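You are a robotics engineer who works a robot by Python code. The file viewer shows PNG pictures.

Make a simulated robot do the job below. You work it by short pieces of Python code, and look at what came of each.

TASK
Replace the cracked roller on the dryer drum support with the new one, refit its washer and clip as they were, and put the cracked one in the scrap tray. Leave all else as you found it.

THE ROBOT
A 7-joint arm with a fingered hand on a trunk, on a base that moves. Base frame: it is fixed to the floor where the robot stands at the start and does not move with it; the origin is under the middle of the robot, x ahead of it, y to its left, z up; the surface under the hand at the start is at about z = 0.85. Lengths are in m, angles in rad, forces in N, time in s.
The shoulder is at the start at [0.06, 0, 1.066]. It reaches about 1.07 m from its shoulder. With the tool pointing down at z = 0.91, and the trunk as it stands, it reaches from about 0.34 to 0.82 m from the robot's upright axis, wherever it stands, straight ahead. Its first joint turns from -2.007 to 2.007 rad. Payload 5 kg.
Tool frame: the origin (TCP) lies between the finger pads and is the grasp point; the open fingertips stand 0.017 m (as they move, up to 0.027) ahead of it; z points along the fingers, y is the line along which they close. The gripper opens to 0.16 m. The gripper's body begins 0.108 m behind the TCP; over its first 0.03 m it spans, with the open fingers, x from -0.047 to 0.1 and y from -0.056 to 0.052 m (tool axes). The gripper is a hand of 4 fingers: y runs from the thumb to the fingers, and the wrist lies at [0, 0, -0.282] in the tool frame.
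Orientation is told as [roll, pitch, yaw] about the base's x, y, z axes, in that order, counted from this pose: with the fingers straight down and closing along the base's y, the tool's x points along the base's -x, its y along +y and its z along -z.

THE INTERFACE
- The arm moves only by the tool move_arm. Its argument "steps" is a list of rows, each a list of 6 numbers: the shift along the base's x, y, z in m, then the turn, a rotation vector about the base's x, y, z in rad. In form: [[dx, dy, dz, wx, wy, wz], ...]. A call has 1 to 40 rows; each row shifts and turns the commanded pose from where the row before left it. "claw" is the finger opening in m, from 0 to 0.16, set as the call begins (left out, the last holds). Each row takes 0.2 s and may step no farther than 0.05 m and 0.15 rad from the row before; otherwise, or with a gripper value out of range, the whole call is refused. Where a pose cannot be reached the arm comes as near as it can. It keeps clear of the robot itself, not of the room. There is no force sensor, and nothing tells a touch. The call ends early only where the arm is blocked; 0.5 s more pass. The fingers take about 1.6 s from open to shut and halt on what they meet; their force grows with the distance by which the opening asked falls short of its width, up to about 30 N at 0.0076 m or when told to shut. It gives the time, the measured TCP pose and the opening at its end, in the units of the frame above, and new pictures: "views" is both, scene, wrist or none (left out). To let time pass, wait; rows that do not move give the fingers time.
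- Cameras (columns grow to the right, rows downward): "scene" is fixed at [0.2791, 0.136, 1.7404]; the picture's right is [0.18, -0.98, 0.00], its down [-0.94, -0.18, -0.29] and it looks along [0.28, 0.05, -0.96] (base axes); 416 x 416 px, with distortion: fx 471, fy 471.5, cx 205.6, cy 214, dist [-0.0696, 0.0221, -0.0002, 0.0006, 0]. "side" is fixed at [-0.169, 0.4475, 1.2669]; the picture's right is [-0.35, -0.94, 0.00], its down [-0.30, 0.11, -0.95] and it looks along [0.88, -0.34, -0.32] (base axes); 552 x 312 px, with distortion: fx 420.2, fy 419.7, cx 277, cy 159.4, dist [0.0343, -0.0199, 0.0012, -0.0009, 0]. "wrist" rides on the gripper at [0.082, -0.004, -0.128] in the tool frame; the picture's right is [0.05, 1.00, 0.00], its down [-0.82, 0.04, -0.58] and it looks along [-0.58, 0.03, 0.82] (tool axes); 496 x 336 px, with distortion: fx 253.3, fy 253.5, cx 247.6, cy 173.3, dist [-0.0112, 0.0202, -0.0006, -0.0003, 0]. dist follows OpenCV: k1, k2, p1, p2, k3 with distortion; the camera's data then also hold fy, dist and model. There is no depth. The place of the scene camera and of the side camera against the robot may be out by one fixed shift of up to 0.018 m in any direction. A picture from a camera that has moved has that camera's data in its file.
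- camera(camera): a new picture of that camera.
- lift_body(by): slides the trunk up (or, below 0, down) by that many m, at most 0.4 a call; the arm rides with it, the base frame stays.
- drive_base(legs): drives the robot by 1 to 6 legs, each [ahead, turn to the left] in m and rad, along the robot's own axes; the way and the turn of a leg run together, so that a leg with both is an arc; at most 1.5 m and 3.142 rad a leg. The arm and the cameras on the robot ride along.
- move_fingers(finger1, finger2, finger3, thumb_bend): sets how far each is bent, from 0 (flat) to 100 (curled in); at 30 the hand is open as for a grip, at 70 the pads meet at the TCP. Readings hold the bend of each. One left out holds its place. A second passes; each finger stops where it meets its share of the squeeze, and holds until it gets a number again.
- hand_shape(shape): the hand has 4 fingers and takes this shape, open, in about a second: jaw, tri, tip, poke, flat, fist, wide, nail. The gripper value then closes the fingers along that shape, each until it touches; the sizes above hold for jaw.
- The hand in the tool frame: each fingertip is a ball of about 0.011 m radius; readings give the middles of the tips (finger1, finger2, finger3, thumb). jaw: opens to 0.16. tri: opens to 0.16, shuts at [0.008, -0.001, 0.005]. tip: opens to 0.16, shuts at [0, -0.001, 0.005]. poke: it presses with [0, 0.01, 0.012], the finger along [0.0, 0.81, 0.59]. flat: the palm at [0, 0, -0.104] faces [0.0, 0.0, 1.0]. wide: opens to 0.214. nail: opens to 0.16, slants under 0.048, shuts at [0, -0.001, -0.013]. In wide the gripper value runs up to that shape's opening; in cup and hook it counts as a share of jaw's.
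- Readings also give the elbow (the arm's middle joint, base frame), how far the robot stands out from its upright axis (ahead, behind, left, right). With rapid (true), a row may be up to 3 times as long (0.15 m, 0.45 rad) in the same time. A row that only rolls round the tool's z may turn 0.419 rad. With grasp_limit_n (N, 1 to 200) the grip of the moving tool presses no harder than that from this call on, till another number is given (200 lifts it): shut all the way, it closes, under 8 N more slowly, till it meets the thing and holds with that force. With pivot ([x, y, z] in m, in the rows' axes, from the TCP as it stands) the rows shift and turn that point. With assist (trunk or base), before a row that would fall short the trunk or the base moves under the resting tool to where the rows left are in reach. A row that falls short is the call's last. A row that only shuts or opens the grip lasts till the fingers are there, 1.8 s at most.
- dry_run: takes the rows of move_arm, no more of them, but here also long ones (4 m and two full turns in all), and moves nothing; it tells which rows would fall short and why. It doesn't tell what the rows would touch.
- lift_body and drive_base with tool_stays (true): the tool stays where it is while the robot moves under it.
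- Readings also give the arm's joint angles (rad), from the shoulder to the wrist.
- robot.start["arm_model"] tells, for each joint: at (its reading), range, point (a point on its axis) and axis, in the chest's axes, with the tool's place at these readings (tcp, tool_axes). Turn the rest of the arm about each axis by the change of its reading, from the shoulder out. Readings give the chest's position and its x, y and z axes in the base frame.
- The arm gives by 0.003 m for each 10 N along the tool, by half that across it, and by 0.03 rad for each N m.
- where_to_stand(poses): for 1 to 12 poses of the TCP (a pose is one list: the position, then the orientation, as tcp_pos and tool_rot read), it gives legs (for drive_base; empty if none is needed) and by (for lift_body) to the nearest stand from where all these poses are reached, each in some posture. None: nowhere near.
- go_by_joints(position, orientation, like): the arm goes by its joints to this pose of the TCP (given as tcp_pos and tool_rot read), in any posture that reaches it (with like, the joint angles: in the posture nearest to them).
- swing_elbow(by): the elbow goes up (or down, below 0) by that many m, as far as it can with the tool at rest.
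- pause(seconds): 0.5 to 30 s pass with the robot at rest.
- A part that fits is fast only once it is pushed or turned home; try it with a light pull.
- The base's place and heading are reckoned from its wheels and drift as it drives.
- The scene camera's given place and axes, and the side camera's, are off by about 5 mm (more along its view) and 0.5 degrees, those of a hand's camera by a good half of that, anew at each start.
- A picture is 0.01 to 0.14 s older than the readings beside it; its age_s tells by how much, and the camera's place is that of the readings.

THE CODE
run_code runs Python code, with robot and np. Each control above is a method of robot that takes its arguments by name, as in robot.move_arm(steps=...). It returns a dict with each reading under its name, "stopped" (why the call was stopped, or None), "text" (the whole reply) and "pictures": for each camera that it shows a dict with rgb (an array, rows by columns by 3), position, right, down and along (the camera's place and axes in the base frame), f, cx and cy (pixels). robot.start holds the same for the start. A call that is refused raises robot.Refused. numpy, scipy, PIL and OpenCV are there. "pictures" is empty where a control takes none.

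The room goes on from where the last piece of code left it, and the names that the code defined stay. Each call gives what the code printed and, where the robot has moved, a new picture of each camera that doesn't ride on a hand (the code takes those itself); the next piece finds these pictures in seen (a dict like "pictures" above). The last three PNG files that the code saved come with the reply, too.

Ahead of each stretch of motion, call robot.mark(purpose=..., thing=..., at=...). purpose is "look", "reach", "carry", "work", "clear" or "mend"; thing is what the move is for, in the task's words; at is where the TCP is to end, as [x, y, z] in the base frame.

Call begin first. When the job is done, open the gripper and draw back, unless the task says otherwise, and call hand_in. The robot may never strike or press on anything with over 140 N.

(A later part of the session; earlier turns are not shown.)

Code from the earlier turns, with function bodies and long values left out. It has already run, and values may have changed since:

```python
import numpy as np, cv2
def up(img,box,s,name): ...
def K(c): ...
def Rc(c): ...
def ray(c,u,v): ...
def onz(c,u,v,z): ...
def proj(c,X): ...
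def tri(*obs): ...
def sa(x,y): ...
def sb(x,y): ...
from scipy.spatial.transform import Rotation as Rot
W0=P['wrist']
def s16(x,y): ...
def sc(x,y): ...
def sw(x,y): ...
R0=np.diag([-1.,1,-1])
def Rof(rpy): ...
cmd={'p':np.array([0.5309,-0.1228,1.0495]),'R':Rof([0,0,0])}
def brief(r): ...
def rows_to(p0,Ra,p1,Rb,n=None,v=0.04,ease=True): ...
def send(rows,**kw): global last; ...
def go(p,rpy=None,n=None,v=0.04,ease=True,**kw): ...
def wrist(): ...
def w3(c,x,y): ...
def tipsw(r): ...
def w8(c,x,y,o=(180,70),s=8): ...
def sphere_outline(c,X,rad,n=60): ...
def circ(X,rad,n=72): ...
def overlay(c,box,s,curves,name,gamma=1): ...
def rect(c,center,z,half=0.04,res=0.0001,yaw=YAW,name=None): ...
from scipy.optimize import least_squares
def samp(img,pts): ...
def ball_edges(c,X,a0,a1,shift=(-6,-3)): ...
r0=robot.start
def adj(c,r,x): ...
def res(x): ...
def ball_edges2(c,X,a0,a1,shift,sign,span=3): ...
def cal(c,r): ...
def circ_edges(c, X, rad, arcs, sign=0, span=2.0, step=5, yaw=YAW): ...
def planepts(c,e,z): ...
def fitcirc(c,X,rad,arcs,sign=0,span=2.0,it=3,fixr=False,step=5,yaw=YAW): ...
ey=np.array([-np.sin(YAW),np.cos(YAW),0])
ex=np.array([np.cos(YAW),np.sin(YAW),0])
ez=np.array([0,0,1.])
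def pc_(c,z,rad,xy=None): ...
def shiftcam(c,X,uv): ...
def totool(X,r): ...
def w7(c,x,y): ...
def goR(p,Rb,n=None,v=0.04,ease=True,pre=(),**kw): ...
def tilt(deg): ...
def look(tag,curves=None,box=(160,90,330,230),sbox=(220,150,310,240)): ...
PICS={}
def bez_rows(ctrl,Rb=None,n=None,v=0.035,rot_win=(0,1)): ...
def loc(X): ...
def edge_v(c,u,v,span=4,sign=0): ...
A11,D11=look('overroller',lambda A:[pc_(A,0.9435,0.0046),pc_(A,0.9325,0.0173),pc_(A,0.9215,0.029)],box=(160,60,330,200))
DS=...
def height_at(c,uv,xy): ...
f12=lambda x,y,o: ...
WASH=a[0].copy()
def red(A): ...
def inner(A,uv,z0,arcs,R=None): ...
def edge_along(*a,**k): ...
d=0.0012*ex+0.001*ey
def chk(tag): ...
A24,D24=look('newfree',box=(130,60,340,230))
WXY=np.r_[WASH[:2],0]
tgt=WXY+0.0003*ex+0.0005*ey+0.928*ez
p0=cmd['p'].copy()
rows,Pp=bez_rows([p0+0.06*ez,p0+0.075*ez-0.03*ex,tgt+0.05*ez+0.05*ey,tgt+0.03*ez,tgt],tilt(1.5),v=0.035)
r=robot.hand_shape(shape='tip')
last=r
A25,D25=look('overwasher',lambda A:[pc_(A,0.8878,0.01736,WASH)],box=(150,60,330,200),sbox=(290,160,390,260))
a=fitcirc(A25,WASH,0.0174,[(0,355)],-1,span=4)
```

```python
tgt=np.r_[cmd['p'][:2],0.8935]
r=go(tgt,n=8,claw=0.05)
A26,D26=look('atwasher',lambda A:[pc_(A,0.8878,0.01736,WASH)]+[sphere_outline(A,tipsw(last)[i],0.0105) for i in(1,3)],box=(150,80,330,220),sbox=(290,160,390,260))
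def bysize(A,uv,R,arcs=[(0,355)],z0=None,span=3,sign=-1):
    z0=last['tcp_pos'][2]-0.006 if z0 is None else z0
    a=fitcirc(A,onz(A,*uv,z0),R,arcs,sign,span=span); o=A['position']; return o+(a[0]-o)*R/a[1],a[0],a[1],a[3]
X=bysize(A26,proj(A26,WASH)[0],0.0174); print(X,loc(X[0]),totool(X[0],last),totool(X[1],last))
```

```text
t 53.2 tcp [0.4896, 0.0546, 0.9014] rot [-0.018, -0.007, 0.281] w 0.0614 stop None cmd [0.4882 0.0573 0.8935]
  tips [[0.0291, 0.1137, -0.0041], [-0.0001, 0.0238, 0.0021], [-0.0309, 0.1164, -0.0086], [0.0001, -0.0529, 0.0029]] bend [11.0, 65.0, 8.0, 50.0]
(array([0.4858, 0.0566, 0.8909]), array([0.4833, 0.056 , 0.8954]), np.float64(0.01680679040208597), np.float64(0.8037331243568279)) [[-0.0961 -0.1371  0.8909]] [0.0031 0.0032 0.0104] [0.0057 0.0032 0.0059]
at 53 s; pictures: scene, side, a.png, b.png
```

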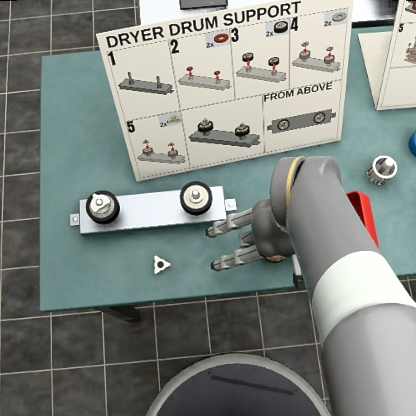

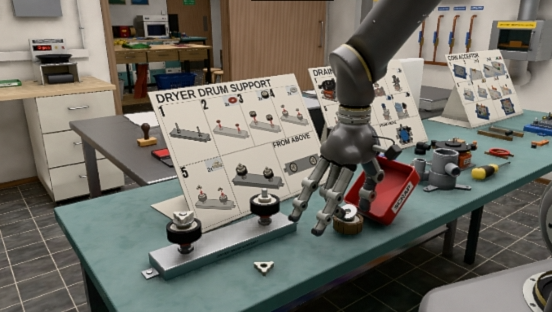

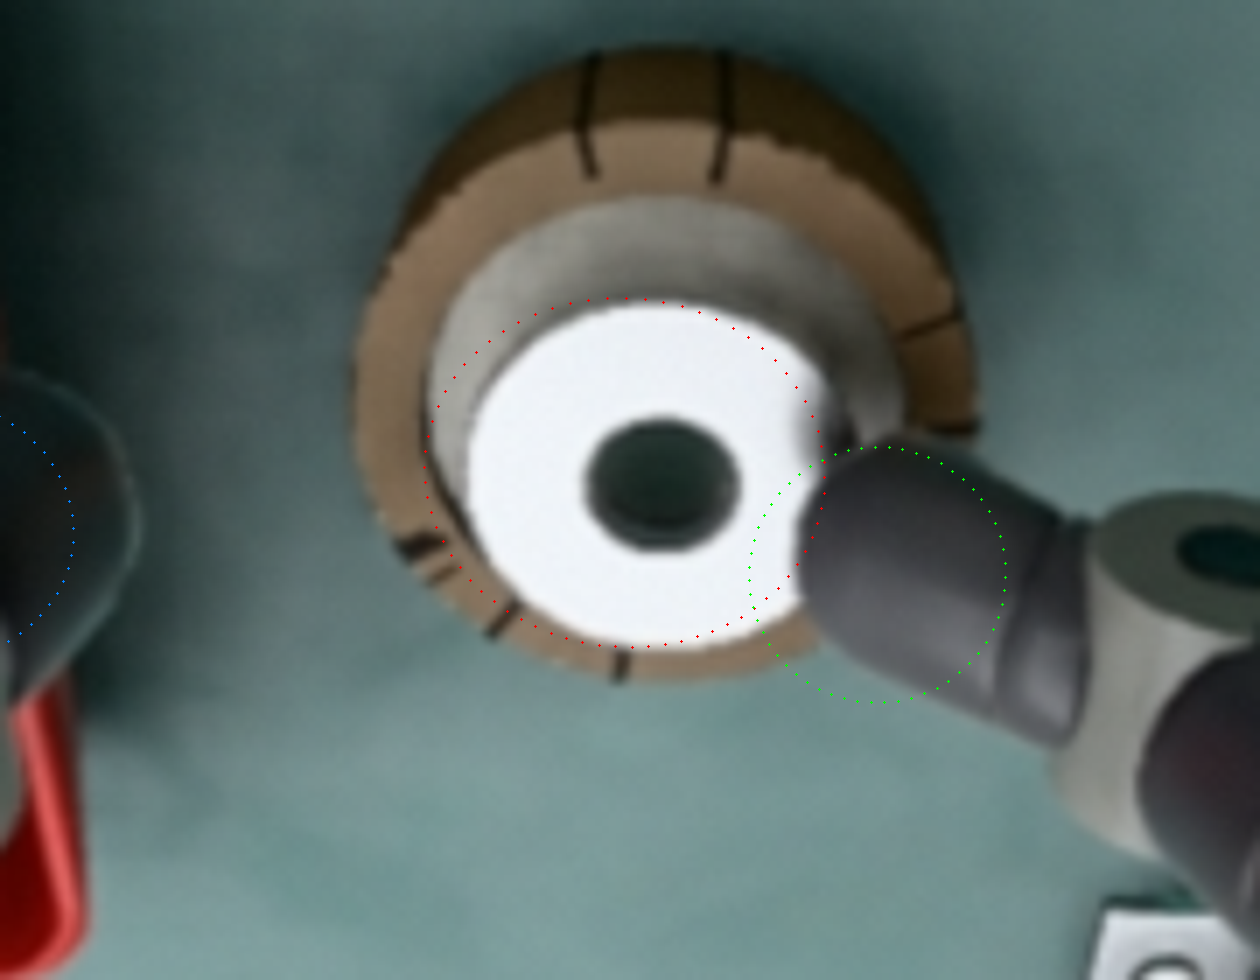

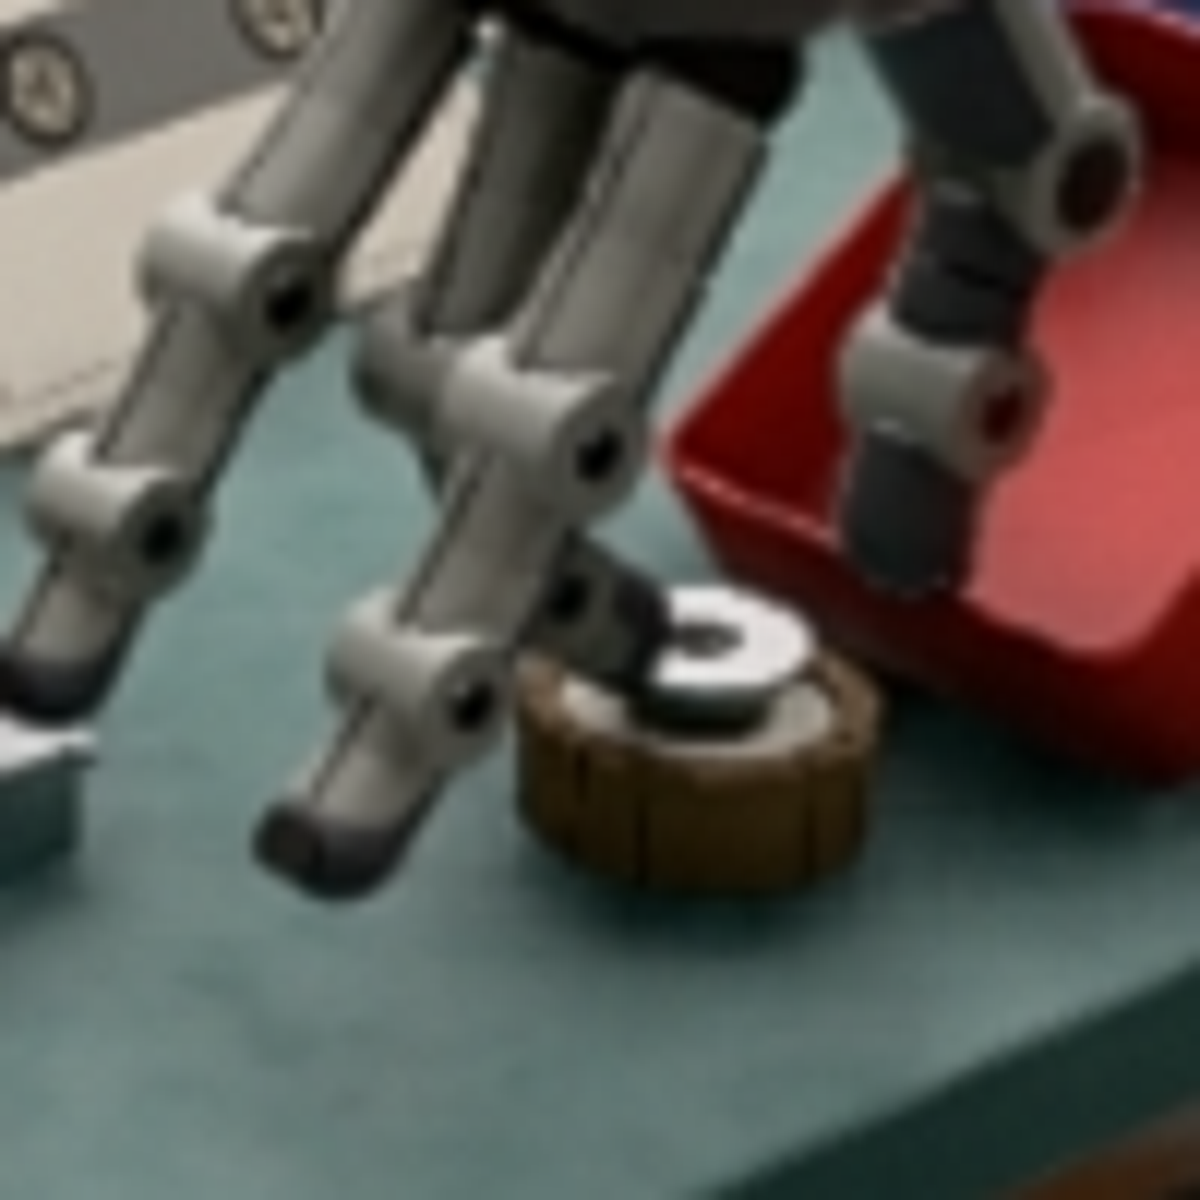

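```python
up(A26['rgb'],(0,0,496,336),3,'a.png')
up(D26['rgb'],(320,130,450,250),9,'b.png')
Sx=robot.camera(camera='scene')['pictures']['scene']
up(Sx['rgb'],(230,150,416,300),6,'c.png')
print(loc(tipsw(last)))
```

```text
[[-0.1223 -0.0264  0.9032]
 [-0.0929 -0.1163  0.8989]
 [-0.0624 -0.0235  0.9081]
 [-0.093  -0.193   0.8995]]
at 54 s; pictures: a.png, b.png, c.png
```

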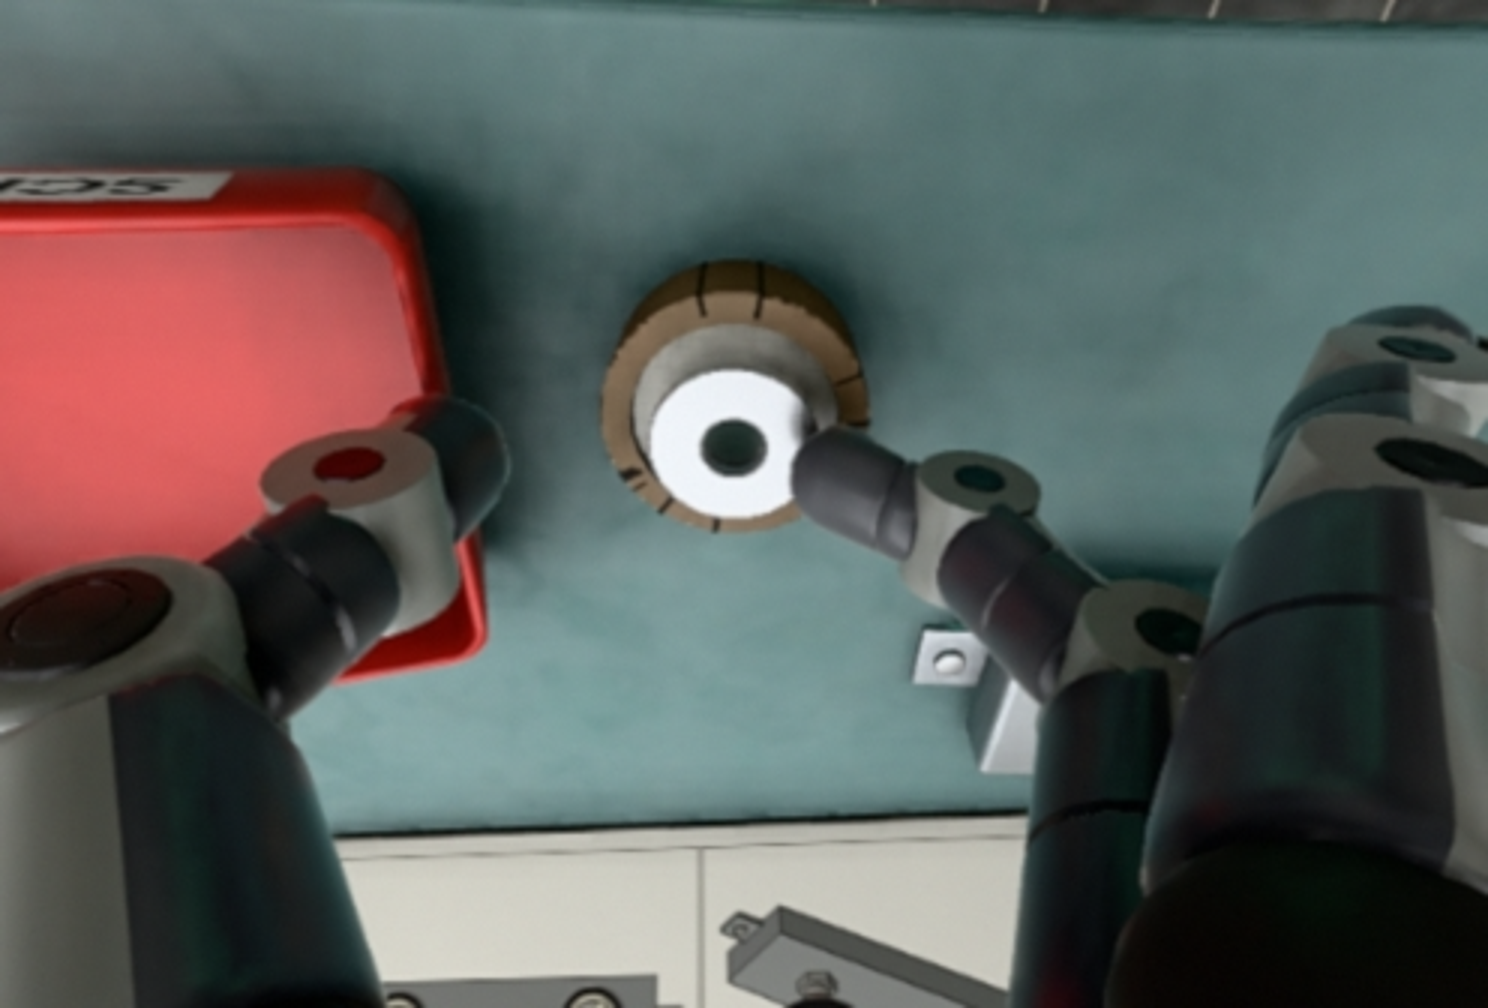

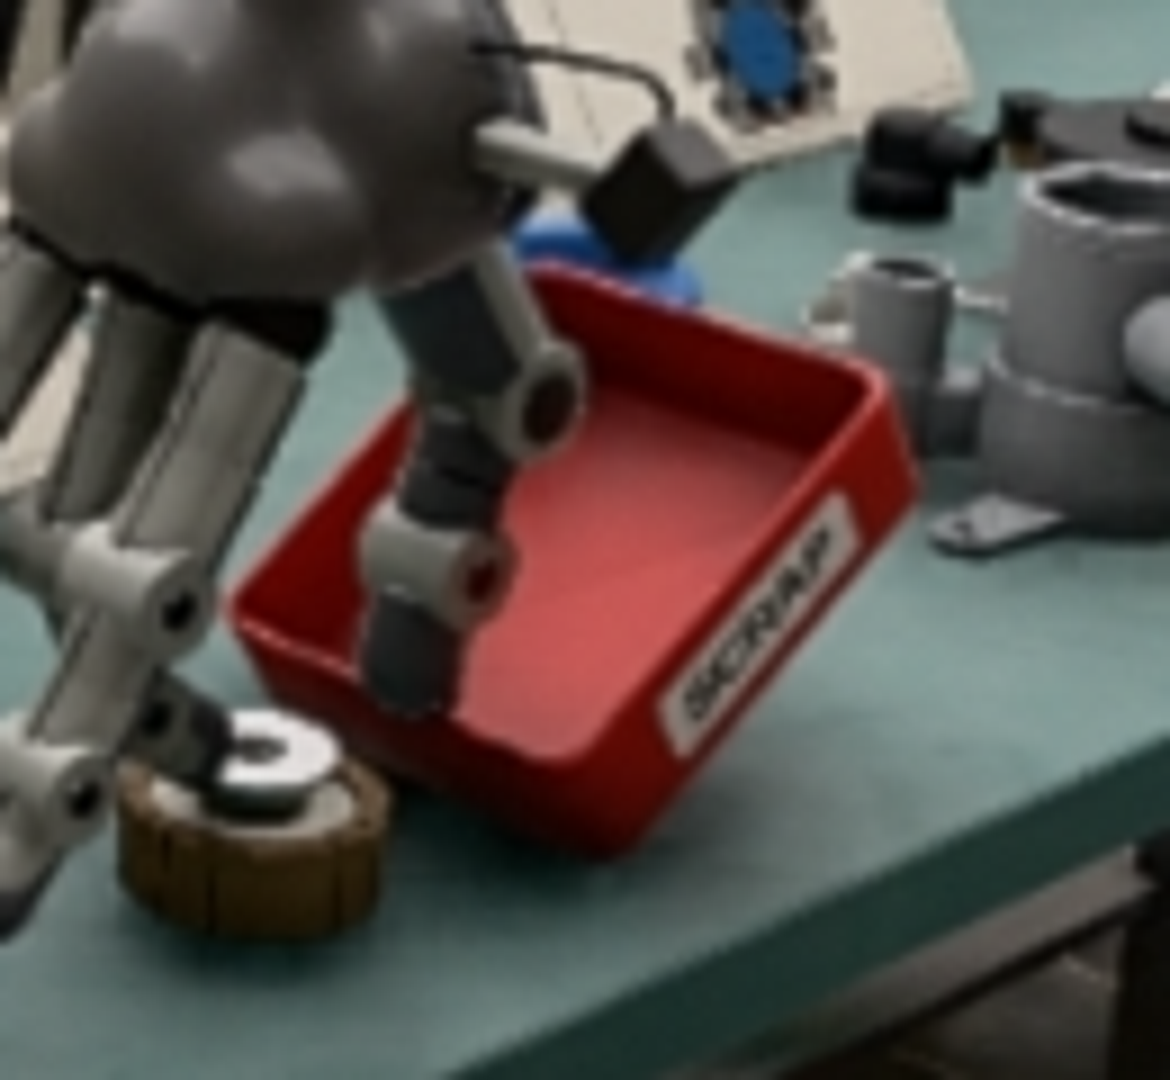

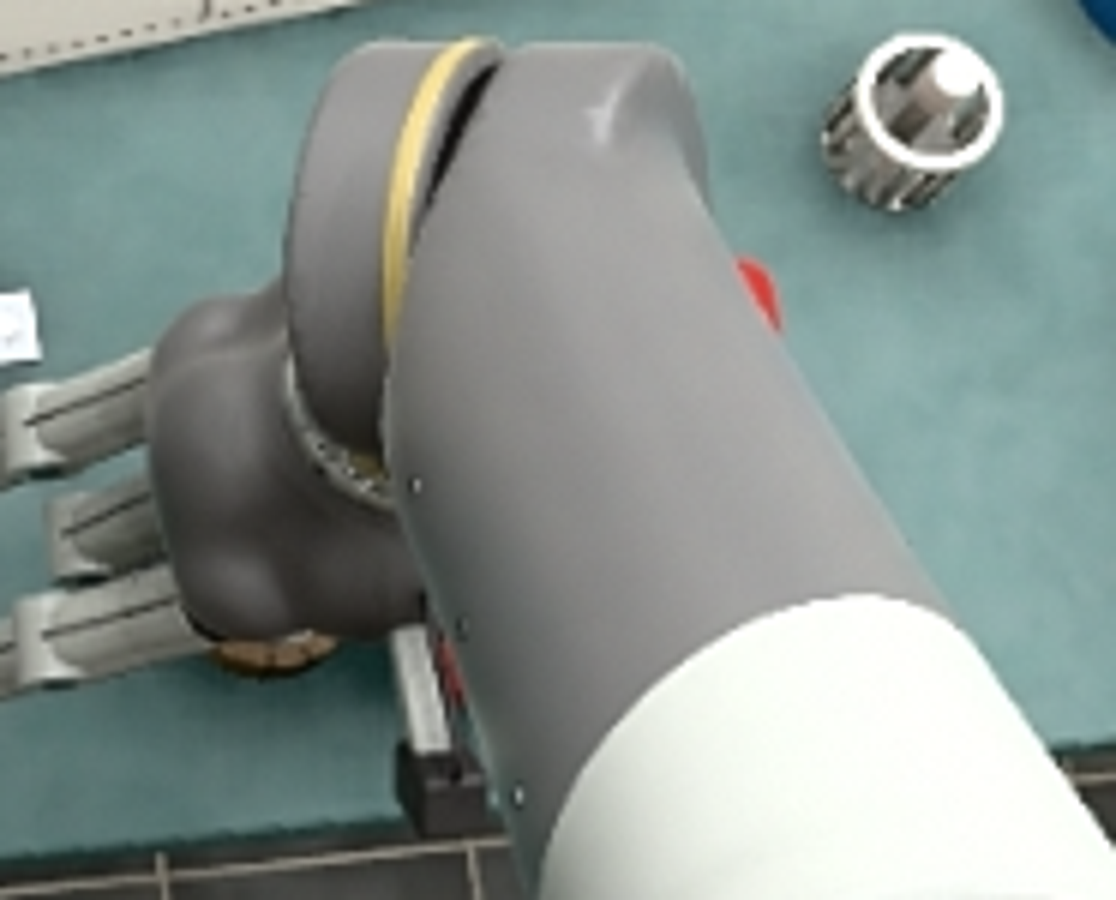

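```python
Dx=robot.camera(camera='side')['pictures']['side']; Wx=wrist()
up(Wx['rgb'],(0,0,496,336),3,'a.png')
up(Dx['rgb'],(320,130,450,250),9,'b.png')
print(Wx['position'],PICS['atwasher'][0]['position'],Wx['along'],PICS['atwasher'][0]['along'],Wx['right'],PICS['atwasher'][0]['right'])
```

```text
[0.4106 0.0264 1.0227] [0.4097 0.0327 1.0275] [ 0.5398  0.2087 -0.8155] [ 0.5511  0.185  -0.8137] [-0.3242  0.9456  0.0273] [-0.329   0.9443 -0.0082]
at 54 s; pictures: a.png, b.png
```

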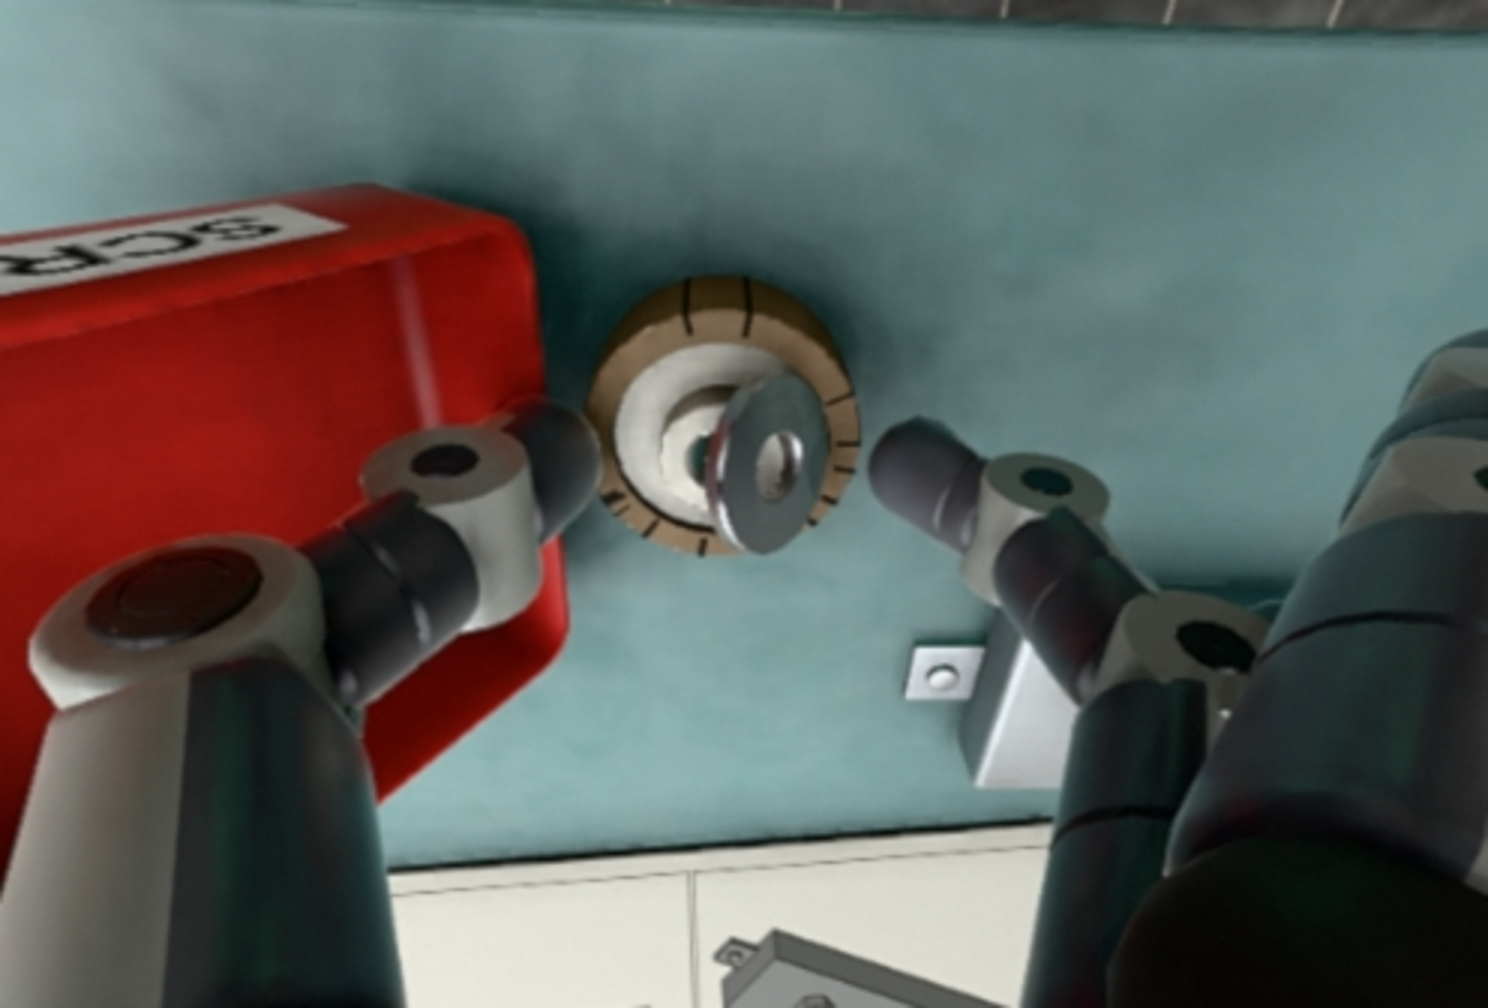

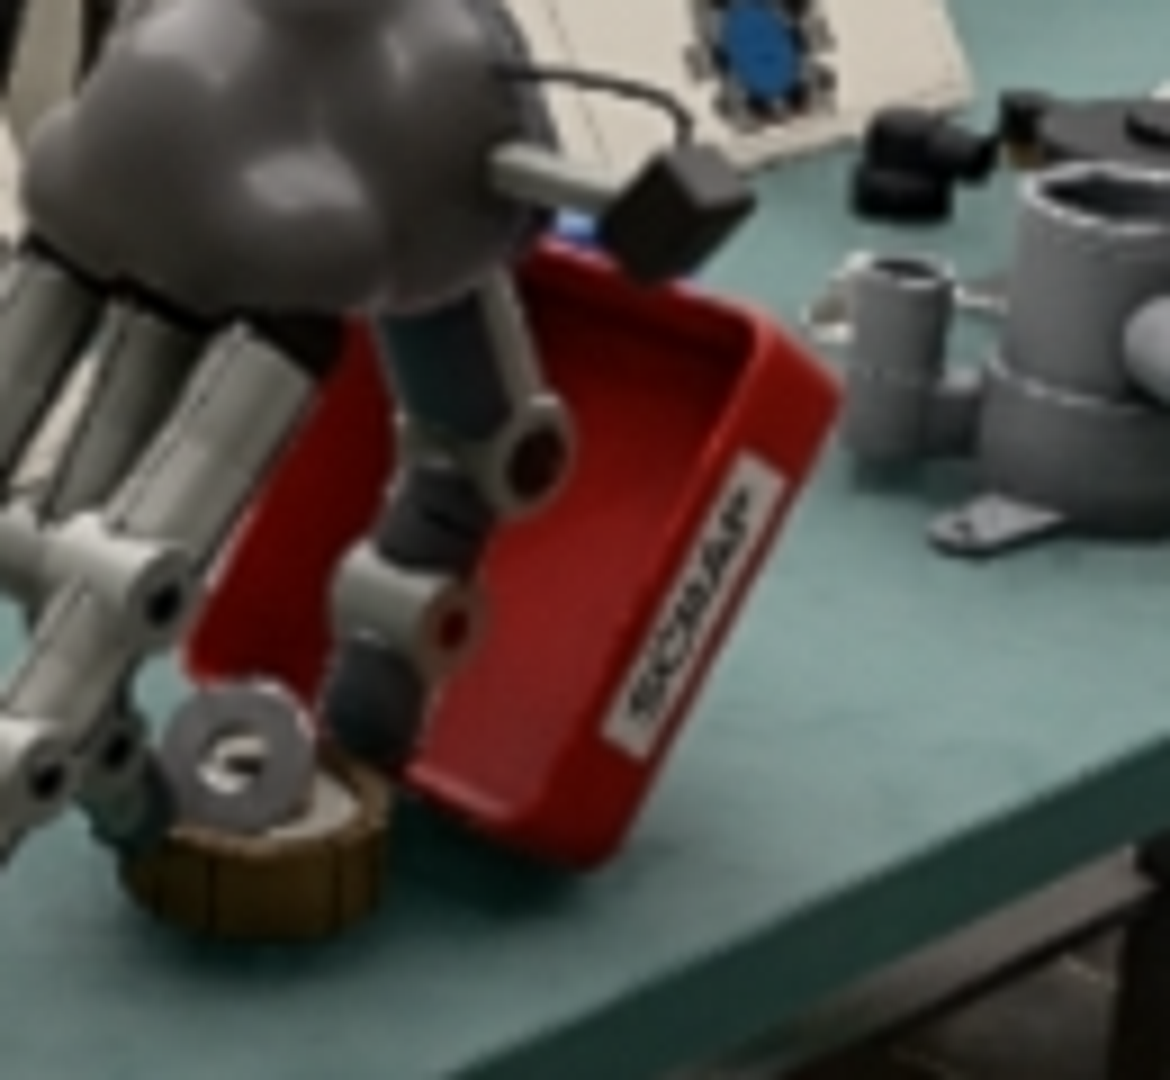

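```python
import time; time.sleep(1.0)
Dx=robot.camera(camera='side')['pictures']['side']; Wx=wrist()
up(Wx['rgb'],(0,0,496,336),3,'a.png')
up(Dx['rgb'],(320,130,450,250),9,'b.png')
print(Wx['position'],Wx['along'],Wx['right'])
```

```text
[0.4106 0.0264 1.0227] [ 0.5398  0.2087 -0.8155] [-0.3242  0.9456  0.0273]
at 54 s; pictures: a.png, b.png
```

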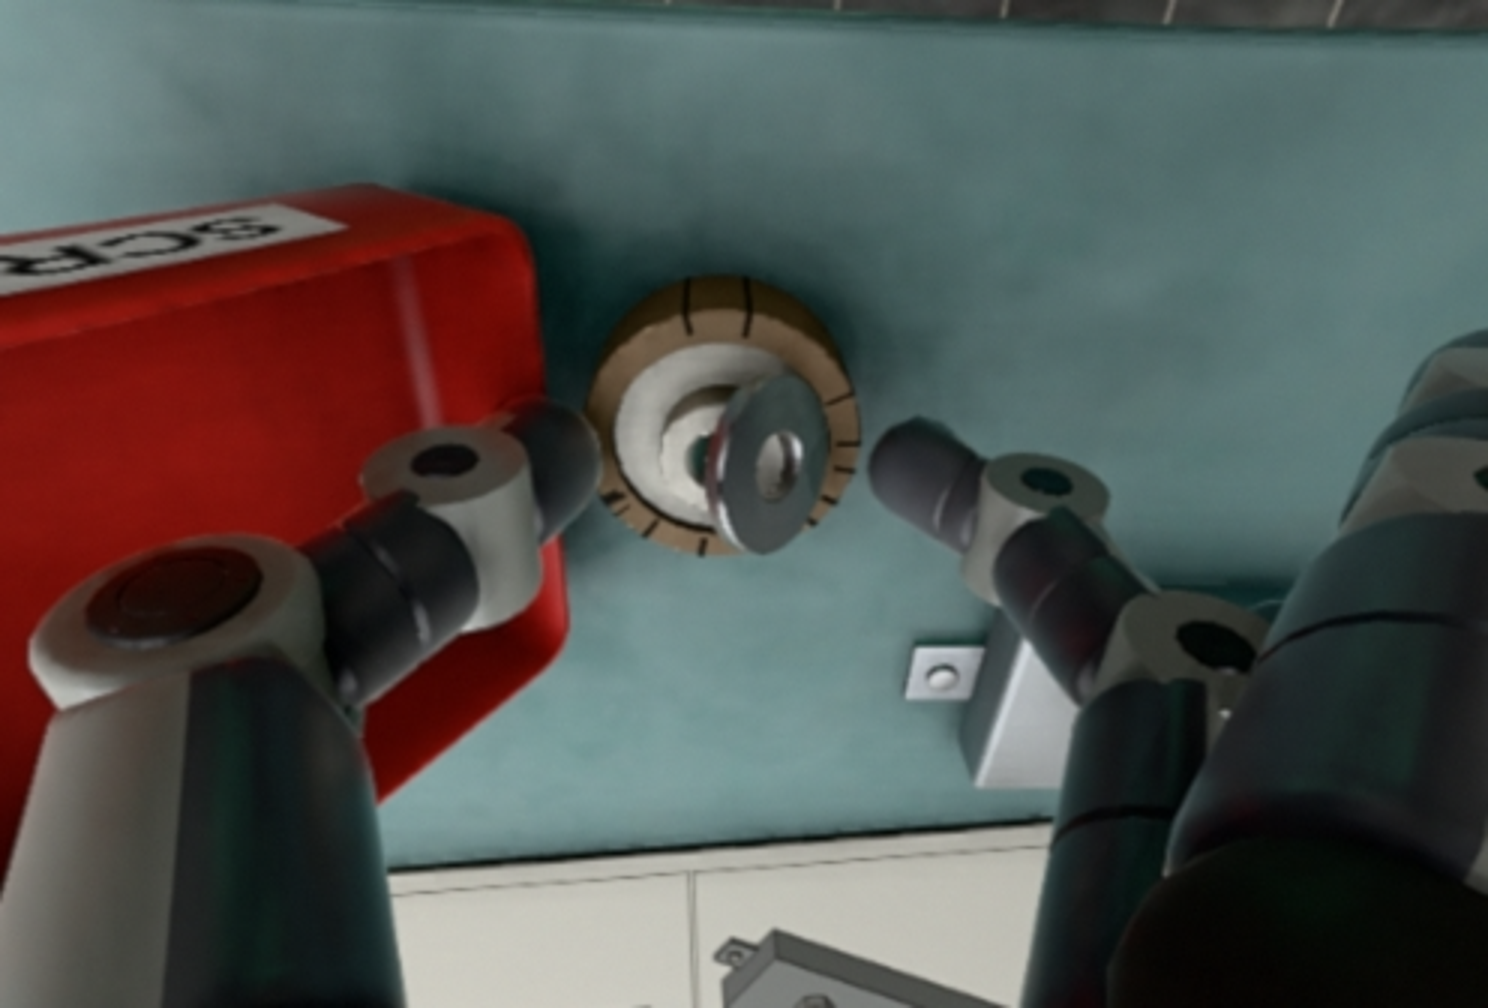

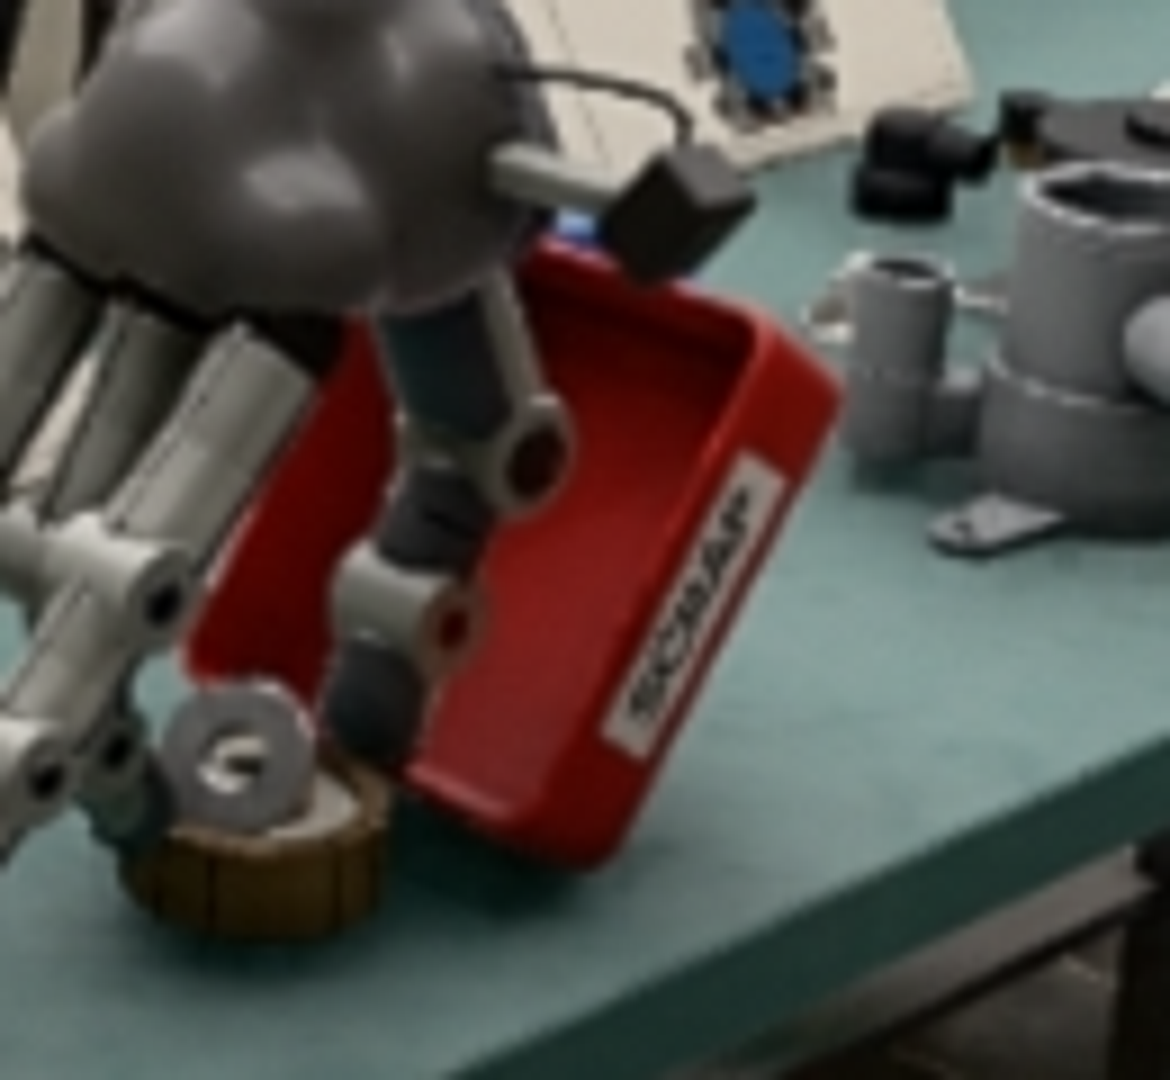

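```python
def rdg_from(W):  # tool pose from the wrist camera's data
    Rt=Rc(W).T@Rc(W0)@Rof(r0['tool_rot']); return Rt
fake={'tool_rot':Rot.from_matrix(rdg_from(Wx)@R0).as_euler('xyz')}; print(fake)
Ax=cal(Wx,fake); Dn=dict(DS,rgb=Dx['rgb'])
tcp_now=Wx['position']-rdg_from(Wx)@(Rof(r0['tool_rot']).T@(W0['position']-np.array(r0['tcp_pos']))); print('tcp',tcp_now,loc(tcp_now),loc(cmd['p']))
def circ3(C,n,R,m=72):
    n=n/np.linalg.norm(n); a=np.cross(n,ex); a/=np.linalg.norm(a); b=np.cross(n,a); t=np.linspace(0,2*np.pi,m)
    return C+R*(np.outer(np.cos(t),a)+np.outer(np.sin(t),b))
def nrm(a,b): return Rot.from_rotvec(-a*ex+b*ey).apply(ez)
wp=np.array([w3(Ax,*p)[1:] for p in[(782,375),(828,455),(768,552),(724,465),(815,395),(810,520),(735,525),(742,405)]])
sp=np.array([(320+(x+.5)/9-.5,130+(y+.5)/9-.5) for x,y in[(163,765),(240,690),(312,750),(240,832),(185,712),(292,705)]])
def rs(x):
    Q=circ3(x[:3],nrm(x[3],x[4]),0.0174,720); pw=proj(Ax,Q); ps=proj(Dn,Q)+[1.8,0]
    return np.r_[[np.min(np.linalg.norm(pw-p,axis=1)) for p in wp],[np.min(np.linalg.norm(ps-p,axis=1)) for p in sp]]
g=least_squares(rs,np.r_[WASH+0.012*ey+0.002*ez,0.9,0],x_scale=[.001]*3+[.05]*2,diff_step=None,method='trf'); print(loc(g.x[:3]),np.degrees(g.x[3:]),g.fun.round(1))
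a=fitcirc(Ax,[*WASH[:2],0.8765],0.0293,[(-120,-60),(-30,20),(100,140)],0,span=4); print('tyre',loc(a[0]),a[1])
overlay(Ax,(180,80,310,200),9,[proj(Ax,circ3(g.x[:3],nrm(*g.x[3:]),0.0174)),proj(Ax,circ3(g.x[:3],nrm(*g.x[3:]),0.0069)),pc_(Ax,0.8845,0.0123,a[0]),pc_(Ax,0.8765,0.0293,a[0])],'a.png')
up(Dx['rgb'],(325,190,395,240),18,'b.png')
def s9(x,y): return (320+(x+.5)/9-.5,130+(y+.5)/9-.5)
for nm,pw,ps in(('rim near',(515,218),(540,822)),('rim far',(562,640),(190,668)),('foot near',(365,185),(595,868))):
    X,e=tri(w3(Ax,*pw),(Dn,s9(*ps)[0]-1.8,s9(*ps)[1])); print(nm,loc(X),e)
```

```text
{'tool_rot': array([0.0271, 0.0019, 0.2785])}
tcp [0.4865 0.0573 0.8947] [[-0.0952 -0.1367  0.8947]] [[-0.0936 -0.1371  0.8935]]
[[-0.0955 -0.1268  0.8886]] [ 50.0061 -17.7665] [0.1 0.1 0.3 0.1 0.1 0.1 0.3 0.1 0.1 0.5 0.2 0.8 0.1 0. ]
tyre [[-0.0924 -0.1382  0.8765]] 0.029554036264988474
rim near [[-0.1378 -0.1769  0.8762]] [np.float64(0.0011726229130192007), np.float64(0.0011726229130193822)]
rim far [[-0.0306 -0.1776  0.8728]] [np.float64(0.00030845940490397815), np.float64(0.0003084594049040643)]
foot near [[-0.1339 -0.209   0.8528]] [np.float64(0.002721737506779572), np.float64(0.002721737506779753)]
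at 54 s; pictures: a.png, b.png
```

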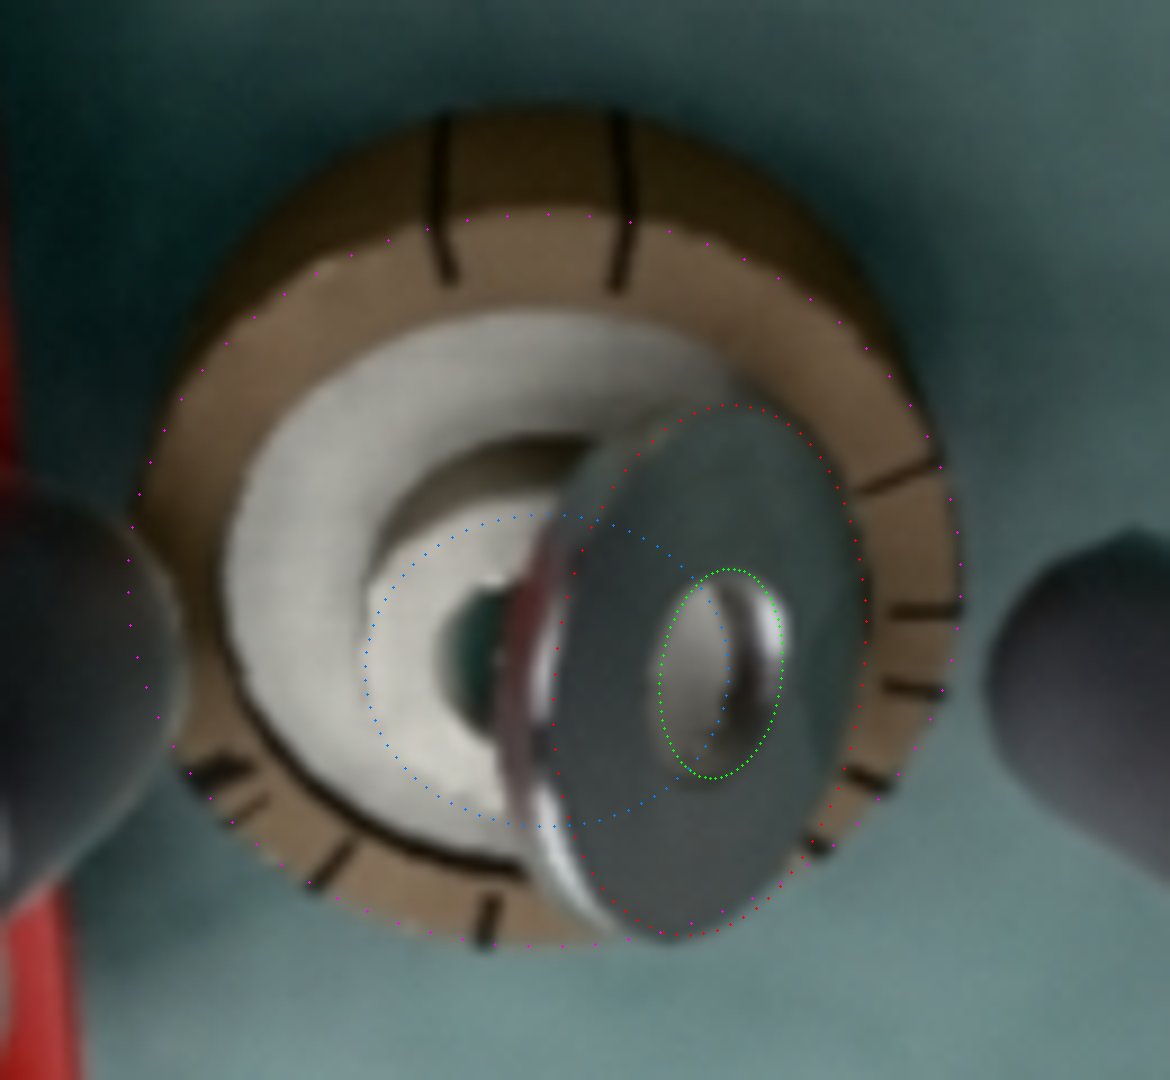

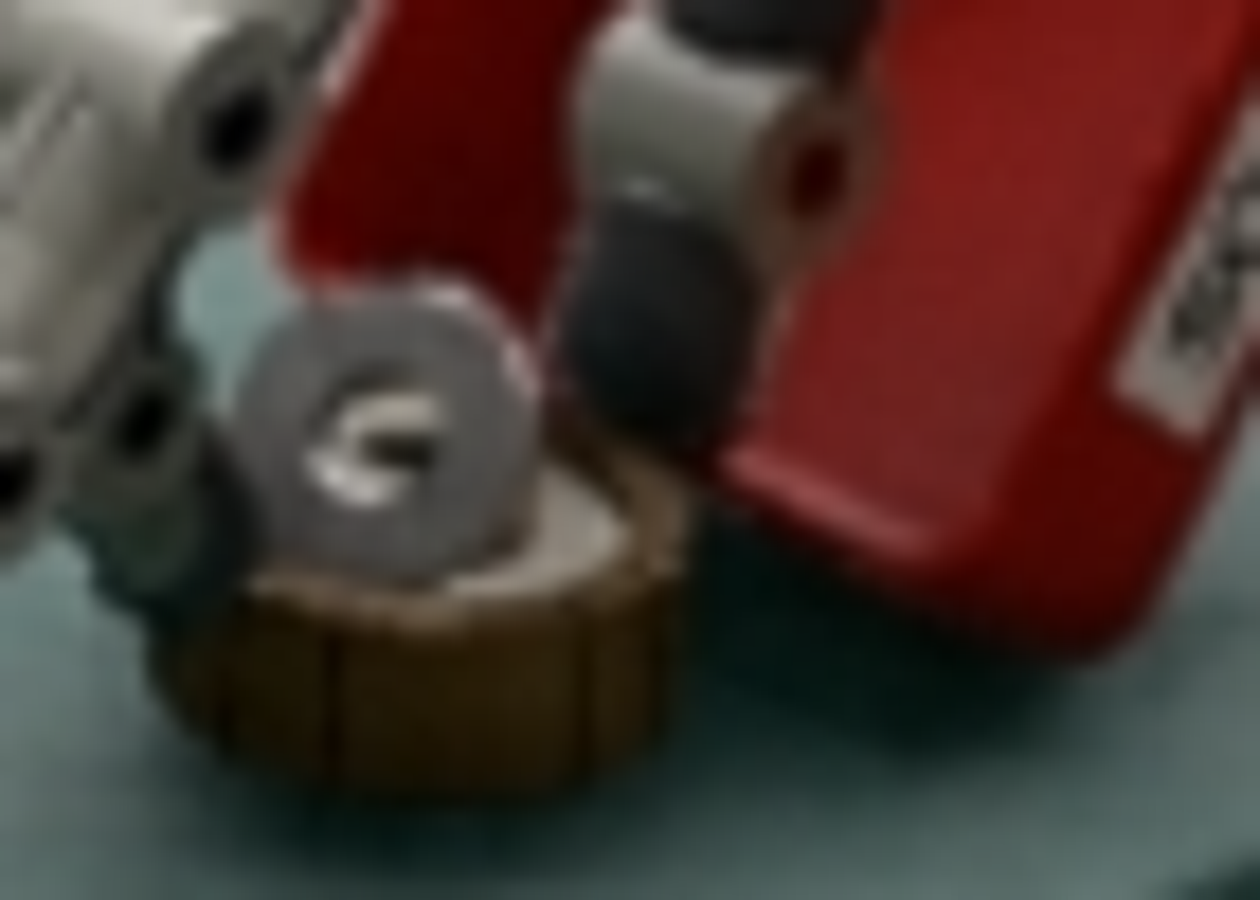

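```python
def arc_rows(t0,t1,n,h=0.040,extra=0):
    th=np.radians(np.linspace(t0,t1,n+1)); P_=np.outer(h*np.sin(th),ey)+np.outer(h*np.cos(th)+np.linspace(0,extra,n+1),ez)
    return [list(d)+[0,0,0] for d in np.diff(P_,axis=0)]
rows=arc_rows(52,20,8)
robot.mark(purpose='mend',thing='scrap tray',at=[float(x) for x in cmd['p']+np.sum(arc_rows(52,0,8),axis=0)[:3]])
r=send(rows)
A27,D27=look('tray1',box=(150,80,330,220),sbox=(320,130,450,250))
up(A27['rgb'],(0,0,496,336),3,'c.png')
```

```text
t 56.4 tcp [0.4932, 0.0397, 0.9072] rot [0.023, -0.003, 0.282] w 0.0514 stop None cmd [0.4931 0.0402 0.9065]
  tips [[0.0306, 0.125, -0.0149], [-0.0004, 0.0357, 0.0067], [-0.0296, 0.1235, -0.0139], [0.0003, -0.0391, 0.0042]] bend [1.0, 57.0, 1.0, 57.0]
at 56 s; pictures: scene, side, a.png, b.png, c.png
```

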